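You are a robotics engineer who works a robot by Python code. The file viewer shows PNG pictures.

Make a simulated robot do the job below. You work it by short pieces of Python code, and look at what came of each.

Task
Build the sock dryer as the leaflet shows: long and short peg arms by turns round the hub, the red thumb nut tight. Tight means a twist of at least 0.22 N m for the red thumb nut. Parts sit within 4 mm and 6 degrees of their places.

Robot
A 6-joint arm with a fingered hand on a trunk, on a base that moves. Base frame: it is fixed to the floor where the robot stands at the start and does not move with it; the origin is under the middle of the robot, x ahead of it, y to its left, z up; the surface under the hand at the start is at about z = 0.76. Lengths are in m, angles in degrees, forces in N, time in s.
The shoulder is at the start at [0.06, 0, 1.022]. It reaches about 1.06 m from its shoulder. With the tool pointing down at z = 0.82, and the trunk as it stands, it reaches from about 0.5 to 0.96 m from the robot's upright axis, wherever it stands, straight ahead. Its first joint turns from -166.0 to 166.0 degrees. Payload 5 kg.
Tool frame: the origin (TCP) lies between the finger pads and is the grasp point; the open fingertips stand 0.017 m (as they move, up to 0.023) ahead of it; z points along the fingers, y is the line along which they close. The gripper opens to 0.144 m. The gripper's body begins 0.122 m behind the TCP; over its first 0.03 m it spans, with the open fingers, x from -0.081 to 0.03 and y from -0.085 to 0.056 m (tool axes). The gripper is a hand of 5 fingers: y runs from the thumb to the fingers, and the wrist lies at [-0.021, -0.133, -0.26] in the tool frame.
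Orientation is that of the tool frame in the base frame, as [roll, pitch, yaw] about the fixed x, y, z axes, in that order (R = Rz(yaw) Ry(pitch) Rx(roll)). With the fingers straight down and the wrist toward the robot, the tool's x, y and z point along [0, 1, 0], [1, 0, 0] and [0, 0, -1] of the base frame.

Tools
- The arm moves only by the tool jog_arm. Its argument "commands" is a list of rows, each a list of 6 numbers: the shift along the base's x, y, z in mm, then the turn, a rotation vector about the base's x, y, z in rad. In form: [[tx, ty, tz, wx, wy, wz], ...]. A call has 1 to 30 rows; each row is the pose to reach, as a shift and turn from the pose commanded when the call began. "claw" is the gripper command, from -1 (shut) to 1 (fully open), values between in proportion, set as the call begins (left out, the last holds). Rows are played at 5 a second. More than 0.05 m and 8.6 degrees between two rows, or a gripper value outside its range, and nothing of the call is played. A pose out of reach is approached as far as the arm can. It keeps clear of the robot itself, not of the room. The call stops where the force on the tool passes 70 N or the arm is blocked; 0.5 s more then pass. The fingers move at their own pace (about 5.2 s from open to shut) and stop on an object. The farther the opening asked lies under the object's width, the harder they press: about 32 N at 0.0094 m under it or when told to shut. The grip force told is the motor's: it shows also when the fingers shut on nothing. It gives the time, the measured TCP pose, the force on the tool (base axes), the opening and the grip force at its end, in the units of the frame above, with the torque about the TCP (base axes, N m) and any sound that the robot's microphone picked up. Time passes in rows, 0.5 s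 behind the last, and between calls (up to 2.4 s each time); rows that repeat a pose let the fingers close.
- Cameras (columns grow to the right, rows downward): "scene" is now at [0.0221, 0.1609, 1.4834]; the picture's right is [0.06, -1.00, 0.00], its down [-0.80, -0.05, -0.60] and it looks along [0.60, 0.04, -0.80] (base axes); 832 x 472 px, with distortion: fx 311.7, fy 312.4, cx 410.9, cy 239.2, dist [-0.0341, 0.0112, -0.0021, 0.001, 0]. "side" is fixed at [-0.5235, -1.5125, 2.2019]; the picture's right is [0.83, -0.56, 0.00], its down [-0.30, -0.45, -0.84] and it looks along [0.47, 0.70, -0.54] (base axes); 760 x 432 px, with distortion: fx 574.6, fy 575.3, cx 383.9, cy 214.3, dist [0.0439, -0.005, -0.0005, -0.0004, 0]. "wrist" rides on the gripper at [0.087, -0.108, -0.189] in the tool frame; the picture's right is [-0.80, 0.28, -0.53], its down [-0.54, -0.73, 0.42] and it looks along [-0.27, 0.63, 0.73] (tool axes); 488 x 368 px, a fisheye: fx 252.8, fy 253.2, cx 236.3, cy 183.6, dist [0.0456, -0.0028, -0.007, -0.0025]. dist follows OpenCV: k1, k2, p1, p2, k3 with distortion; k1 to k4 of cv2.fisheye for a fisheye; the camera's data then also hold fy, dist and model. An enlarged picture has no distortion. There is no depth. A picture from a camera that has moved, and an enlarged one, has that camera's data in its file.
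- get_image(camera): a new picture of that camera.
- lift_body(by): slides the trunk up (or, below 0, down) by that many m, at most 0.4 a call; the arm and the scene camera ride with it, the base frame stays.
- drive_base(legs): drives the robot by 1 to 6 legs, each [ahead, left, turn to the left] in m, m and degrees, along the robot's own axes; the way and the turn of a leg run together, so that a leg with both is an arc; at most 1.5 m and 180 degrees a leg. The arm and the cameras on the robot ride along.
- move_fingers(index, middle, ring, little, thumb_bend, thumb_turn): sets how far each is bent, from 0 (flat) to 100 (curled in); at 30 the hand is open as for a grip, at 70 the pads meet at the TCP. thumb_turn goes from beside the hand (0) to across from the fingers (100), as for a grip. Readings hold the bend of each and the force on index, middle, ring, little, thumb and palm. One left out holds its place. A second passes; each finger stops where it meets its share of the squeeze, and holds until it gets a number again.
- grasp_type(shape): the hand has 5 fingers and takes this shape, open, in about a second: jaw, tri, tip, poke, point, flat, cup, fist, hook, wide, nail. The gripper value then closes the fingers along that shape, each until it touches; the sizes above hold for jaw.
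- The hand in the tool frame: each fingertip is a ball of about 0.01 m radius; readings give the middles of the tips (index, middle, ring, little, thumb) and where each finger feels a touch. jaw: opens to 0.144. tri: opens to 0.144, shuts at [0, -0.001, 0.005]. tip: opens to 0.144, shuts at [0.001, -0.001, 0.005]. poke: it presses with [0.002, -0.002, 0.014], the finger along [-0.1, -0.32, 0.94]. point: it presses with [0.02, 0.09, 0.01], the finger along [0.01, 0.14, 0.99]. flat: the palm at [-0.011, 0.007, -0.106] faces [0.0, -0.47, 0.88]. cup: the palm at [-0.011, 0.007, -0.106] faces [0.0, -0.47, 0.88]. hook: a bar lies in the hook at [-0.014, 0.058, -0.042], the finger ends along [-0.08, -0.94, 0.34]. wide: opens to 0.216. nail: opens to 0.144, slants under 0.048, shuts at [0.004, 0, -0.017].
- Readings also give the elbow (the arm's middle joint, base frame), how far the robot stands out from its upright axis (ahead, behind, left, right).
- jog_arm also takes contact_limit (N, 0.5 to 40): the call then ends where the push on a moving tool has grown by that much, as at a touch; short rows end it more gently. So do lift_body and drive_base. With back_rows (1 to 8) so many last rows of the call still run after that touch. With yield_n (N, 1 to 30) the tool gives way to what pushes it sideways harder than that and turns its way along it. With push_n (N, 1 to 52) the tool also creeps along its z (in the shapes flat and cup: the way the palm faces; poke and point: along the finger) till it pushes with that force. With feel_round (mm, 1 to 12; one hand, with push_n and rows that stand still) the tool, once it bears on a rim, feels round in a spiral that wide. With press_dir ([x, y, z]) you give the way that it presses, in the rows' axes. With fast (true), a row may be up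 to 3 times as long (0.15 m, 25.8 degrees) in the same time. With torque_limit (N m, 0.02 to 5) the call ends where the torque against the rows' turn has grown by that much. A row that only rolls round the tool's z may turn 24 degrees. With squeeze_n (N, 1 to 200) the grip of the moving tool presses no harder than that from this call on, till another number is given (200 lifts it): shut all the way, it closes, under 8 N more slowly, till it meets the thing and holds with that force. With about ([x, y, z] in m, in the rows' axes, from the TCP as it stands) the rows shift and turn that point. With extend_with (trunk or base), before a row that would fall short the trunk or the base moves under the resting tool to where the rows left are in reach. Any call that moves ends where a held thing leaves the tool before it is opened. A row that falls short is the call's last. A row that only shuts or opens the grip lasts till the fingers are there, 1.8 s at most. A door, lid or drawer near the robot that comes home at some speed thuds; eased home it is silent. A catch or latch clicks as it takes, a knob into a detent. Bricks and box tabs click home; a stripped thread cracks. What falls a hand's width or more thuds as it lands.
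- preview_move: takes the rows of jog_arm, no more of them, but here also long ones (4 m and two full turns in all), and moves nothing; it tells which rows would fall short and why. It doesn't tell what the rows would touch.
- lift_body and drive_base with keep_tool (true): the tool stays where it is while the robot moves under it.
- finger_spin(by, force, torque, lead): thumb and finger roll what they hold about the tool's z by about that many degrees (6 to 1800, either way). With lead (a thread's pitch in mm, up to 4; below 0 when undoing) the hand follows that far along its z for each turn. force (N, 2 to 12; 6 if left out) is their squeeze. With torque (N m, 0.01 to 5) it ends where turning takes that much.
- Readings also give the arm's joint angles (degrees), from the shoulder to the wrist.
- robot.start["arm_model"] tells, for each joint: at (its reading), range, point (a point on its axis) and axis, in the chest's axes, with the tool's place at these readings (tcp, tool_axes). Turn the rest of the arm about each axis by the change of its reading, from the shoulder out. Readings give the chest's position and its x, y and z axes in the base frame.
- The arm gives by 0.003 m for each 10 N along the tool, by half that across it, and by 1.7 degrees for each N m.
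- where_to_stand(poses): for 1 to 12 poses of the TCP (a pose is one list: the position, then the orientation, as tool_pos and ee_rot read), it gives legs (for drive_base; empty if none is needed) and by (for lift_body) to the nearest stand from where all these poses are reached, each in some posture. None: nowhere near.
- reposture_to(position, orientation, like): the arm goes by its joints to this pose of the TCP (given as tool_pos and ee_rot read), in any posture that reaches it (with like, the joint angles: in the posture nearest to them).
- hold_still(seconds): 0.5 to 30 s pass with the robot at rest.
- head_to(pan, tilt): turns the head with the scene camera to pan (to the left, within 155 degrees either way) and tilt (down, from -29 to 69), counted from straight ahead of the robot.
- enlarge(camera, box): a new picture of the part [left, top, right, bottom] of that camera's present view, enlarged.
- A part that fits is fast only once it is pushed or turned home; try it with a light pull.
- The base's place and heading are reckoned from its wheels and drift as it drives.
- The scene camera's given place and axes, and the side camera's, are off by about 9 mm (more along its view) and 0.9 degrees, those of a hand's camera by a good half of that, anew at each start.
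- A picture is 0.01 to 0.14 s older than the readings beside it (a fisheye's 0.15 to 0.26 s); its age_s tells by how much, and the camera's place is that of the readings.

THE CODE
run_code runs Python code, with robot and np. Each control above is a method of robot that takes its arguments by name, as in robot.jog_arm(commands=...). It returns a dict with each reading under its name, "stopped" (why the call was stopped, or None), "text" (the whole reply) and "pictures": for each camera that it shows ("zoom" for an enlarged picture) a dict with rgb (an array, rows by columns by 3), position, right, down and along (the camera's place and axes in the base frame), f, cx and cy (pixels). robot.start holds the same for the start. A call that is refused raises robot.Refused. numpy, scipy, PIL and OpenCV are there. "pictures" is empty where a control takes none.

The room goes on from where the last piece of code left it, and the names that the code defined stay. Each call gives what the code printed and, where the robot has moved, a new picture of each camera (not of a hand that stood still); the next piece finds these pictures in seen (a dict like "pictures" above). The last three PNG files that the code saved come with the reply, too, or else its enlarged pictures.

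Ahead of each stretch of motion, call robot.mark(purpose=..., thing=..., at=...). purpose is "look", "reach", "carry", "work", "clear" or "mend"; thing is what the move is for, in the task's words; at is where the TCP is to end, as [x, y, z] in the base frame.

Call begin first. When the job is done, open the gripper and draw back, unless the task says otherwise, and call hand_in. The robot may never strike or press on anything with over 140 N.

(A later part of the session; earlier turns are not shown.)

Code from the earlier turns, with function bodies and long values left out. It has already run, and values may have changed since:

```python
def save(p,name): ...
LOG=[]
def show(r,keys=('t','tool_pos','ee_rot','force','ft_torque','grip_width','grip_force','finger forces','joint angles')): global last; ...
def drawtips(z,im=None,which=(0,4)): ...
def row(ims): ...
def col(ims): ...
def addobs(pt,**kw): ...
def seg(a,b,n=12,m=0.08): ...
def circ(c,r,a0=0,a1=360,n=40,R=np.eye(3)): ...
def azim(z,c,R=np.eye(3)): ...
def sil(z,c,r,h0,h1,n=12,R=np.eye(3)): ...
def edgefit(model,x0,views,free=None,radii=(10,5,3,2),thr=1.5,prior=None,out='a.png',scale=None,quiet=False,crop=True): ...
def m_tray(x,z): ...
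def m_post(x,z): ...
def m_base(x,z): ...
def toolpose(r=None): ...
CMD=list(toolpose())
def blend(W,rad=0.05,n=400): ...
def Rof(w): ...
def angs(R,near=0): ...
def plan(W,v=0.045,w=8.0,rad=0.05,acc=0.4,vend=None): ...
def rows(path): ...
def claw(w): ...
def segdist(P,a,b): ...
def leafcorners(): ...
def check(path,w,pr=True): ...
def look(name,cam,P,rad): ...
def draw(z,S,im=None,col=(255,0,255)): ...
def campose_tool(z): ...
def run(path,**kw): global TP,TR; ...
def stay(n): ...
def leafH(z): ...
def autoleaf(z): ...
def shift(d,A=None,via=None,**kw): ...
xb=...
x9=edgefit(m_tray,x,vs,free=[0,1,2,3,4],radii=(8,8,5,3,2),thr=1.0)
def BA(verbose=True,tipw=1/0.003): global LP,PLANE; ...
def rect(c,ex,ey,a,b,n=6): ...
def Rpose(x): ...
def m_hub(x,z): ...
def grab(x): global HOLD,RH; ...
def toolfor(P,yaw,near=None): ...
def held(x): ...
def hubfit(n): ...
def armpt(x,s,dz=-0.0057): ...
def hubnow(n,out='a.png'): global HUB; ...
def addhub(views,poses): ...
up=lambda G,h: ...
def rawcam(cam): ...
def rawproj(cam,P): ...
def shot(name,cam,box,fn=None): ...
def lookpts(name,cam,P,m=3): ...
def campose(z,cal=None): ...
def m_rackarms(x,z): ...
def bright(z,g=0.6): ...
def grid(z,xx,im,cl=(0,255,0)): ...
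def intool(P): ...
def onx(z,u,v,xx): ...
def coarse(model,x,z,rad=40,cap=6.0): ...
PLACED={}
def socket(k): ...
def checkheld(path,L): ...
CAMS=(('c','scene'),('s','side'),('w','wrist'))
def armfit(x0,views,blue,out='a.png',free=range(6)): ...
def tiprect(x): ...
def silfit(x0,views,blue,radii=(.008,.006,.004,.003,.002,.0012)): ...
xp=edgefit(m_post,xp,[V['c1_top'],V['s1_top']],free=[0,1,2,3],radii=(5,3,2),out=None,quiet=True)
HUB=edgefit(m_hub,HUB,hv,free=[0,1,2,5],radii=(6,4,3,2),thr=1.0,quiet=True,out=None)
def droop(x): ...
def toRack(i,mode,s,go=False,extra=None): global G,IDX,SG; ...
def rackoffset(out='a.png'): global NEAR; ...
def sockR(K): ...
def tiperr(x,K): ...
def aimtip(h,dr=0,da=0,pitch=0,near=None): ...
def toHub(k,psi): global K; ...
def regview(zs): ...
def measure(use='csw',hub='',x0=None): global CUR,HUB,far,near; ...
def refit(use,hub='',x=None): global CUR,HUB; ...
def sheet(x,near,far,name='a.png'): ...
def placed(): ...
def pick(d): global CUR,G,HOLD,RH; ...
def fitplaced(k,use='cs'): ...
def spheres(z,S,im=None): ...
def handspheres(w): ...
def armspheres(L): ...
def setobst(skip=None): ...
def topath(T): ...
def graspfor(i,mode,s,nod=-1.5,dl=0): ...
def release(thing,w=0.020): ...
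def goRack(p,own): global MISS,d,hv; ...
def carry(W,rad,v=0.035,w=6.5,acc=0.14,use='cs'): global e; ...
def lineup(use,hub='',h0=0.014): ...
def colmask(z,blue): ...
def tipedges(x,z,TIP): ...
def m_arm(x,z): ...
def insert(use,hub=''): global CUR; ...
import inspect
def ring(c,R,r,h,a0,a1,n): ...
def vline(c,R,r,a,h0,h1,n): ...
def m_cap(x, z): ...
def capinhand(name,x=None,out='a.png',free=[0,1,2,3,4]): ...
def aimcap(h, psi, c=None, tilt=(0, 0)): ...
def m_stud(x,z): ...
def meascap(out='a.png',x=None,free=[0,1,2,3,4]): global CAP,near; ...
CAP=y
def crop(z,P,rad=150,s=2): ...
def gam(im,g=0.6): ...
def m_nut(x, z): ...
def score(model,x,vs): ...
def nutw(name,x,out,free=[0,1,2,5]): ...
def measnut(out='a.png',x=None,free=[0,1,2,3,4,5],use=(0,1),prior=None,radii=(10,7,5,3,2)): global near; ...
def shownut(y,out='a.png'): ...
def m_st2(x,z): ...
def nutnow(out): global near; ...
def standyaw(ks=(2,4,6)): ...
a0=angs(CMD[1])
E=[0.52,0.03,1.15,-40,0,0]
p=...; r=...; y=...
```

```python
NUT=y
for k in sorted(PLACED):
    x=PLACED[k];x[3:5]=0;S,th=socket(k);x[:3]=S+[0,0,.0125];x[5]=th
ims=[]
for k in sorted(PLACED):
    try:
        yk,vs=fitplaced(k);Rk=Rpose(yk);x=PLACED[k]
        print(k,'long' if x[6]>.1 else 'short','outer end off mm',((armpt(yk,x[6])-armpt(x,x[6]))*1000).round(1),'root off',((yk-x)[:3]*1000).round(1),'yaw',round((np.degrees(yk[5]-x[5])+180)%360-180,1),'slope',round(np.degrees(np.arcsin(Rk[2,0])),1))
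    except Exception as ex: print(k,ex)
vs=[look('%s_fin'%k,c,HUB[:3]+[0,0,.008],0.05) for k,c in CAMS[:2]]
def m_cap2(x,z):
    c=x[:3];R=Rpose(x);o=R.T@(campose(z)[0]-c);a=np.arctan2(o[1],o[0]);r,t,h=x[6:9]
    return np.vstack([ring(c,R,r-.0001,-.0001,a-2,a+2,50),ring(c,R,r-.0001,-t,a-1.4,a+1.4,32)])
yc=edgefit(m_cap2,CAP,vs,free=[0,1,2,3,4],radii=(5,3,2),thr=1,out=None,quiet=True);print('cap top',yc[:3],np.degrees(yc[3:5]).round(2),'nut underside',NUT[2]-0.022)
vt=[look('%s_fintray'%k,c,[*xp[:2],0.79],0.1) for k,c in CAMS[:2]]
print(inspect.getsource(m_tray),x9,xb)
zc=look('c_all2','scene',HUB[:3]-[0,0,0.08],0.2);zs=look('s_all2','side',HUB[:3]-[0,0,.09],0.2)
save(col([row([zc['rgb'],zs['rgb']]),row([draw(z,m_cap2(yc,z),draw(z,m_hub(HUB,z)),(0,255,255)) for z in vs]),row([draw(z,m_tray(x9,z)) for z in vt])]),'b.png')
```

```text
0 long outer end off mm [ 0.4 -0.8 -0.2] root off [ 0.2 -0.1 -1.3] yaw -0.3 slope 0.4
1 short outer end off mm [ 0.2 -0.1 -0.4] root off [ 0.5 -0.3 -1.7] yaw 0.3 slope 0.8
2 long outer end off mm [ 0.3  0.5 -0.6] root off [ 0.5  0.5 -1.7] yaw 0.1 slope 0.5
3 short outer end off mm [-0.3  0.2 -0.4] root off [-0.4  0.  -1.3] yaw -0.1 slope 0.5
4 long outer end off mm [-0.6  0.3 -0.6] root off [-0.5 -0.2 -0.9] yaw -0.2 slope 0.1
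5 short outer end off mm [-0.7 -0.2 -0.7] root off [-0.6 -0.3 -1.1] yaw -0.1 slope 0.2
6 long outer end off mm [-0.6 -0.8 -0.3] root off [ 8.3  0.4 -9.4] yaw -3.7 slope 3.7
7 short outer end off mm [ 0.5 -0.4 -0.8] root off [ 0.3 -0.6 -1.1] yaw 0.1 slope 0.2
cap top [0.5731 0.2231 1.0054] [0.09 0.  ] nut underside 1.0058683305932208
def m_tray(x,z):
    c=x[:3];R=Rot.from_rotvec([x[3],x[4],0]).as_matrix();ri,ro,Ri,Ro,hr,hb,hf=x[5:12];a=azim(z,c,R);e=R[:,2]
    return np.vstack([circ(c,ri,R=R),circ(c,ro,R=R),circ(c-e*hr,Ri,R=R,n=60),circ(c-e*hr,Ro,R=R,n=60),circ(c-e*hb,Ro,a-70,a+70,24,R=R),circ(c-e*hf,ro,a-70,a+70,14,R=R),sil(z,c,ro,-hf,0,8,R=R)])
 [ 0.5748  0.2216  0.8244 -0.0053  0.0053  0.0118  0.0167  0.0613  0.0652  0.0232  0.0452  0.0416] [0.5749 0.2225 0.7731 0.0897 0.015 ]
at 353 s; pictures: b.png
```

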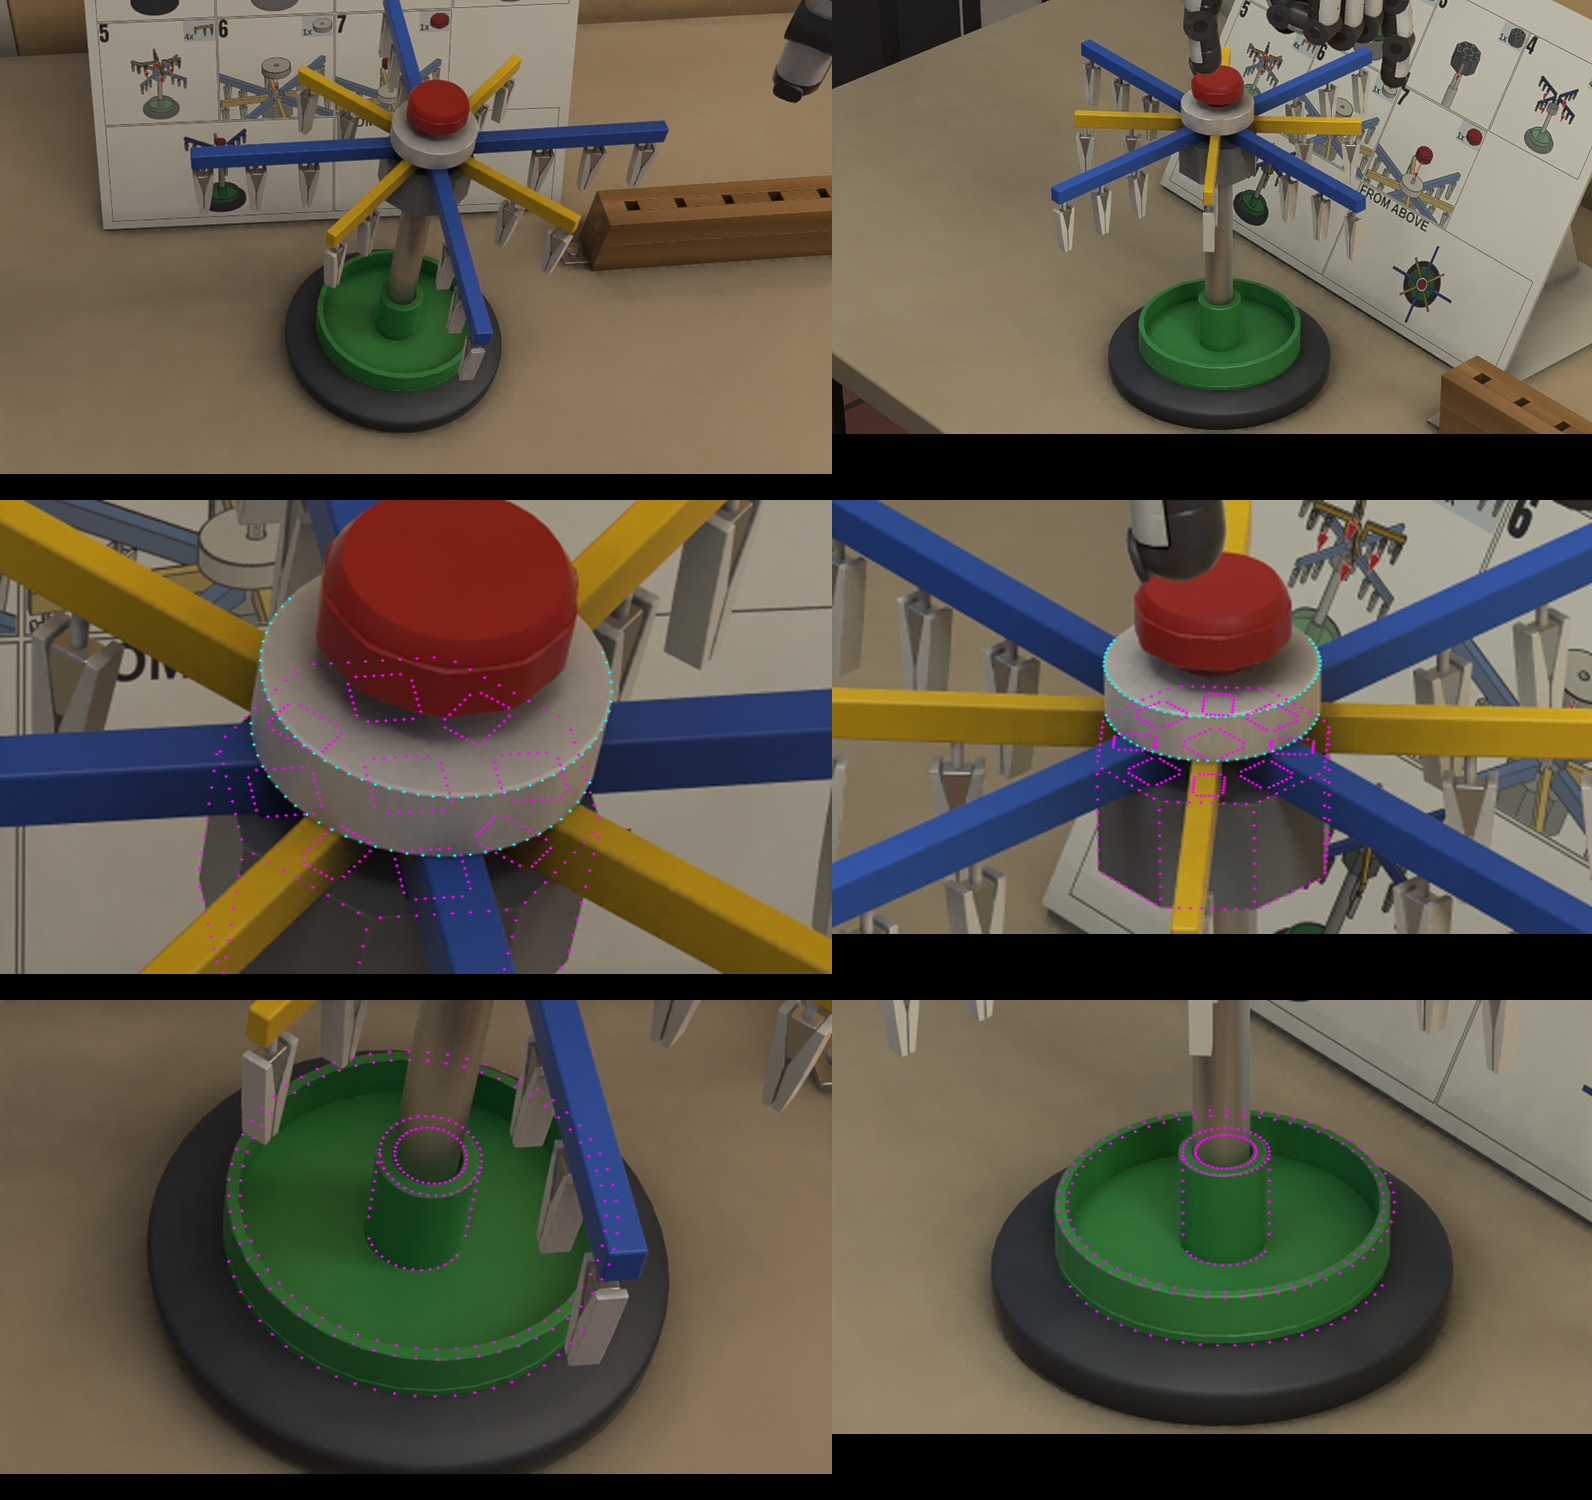

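```python
x=PLACED[6].copy();x[2]-=0.0005
vs=[lookpts('%s_fin6'%a,c,[armpt(x,-.01,.01),armpt(x,-.01,-.03),armpt(x,x[6]+.01,.01),armpt(x,x[6]+.01,-.04)]) for a,c in CAMS]
ims=[draw(z,m_arm(x,z),col=(0,255,255)) for z in vs];save(col([row(ims[:2]),ims[2]]),'c.png')
yk,_=fitplaced(6,'csw');print('root off',((yk-x)[:3]*1000).round(1),'yaw',round((np.degrees(yk[5]-x[5])+180)%360-180,1),'slope',round(np.degrees(np.arcsin(Rpose(yk)[2,0])),1))
```

```text
root off [ 0.1 -0.5 -0.9] yaw -0.2 slope 0.3
at 353 s; pictures: c.png
```

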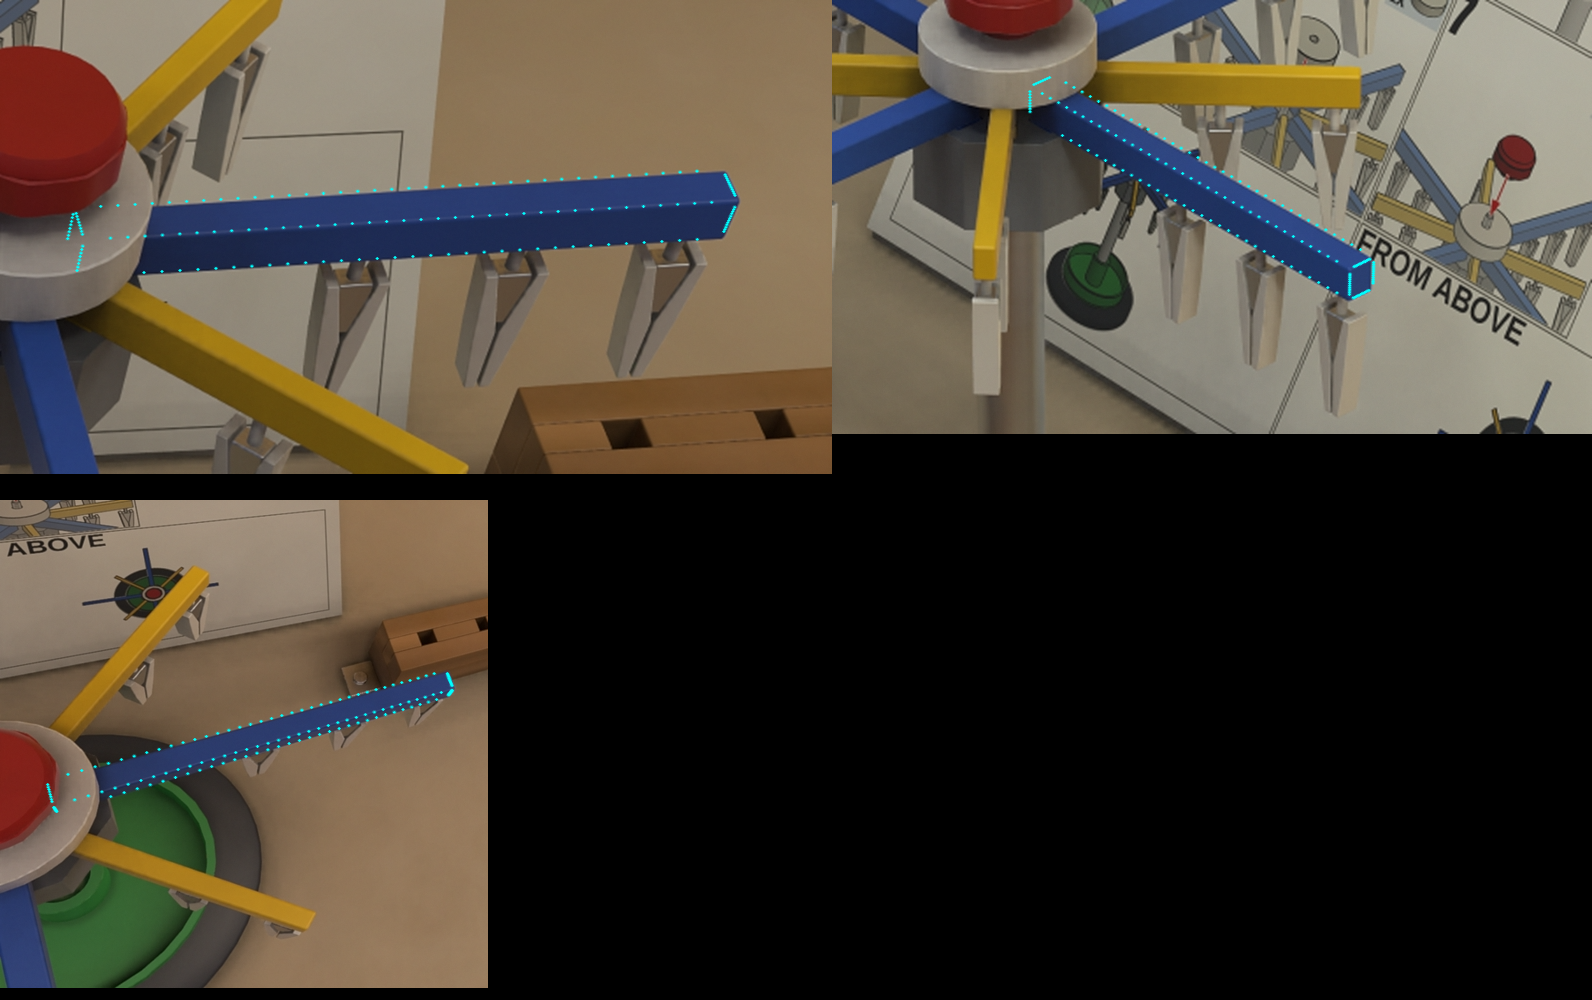

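Request:
hand_in()

```text
Handed in.
```

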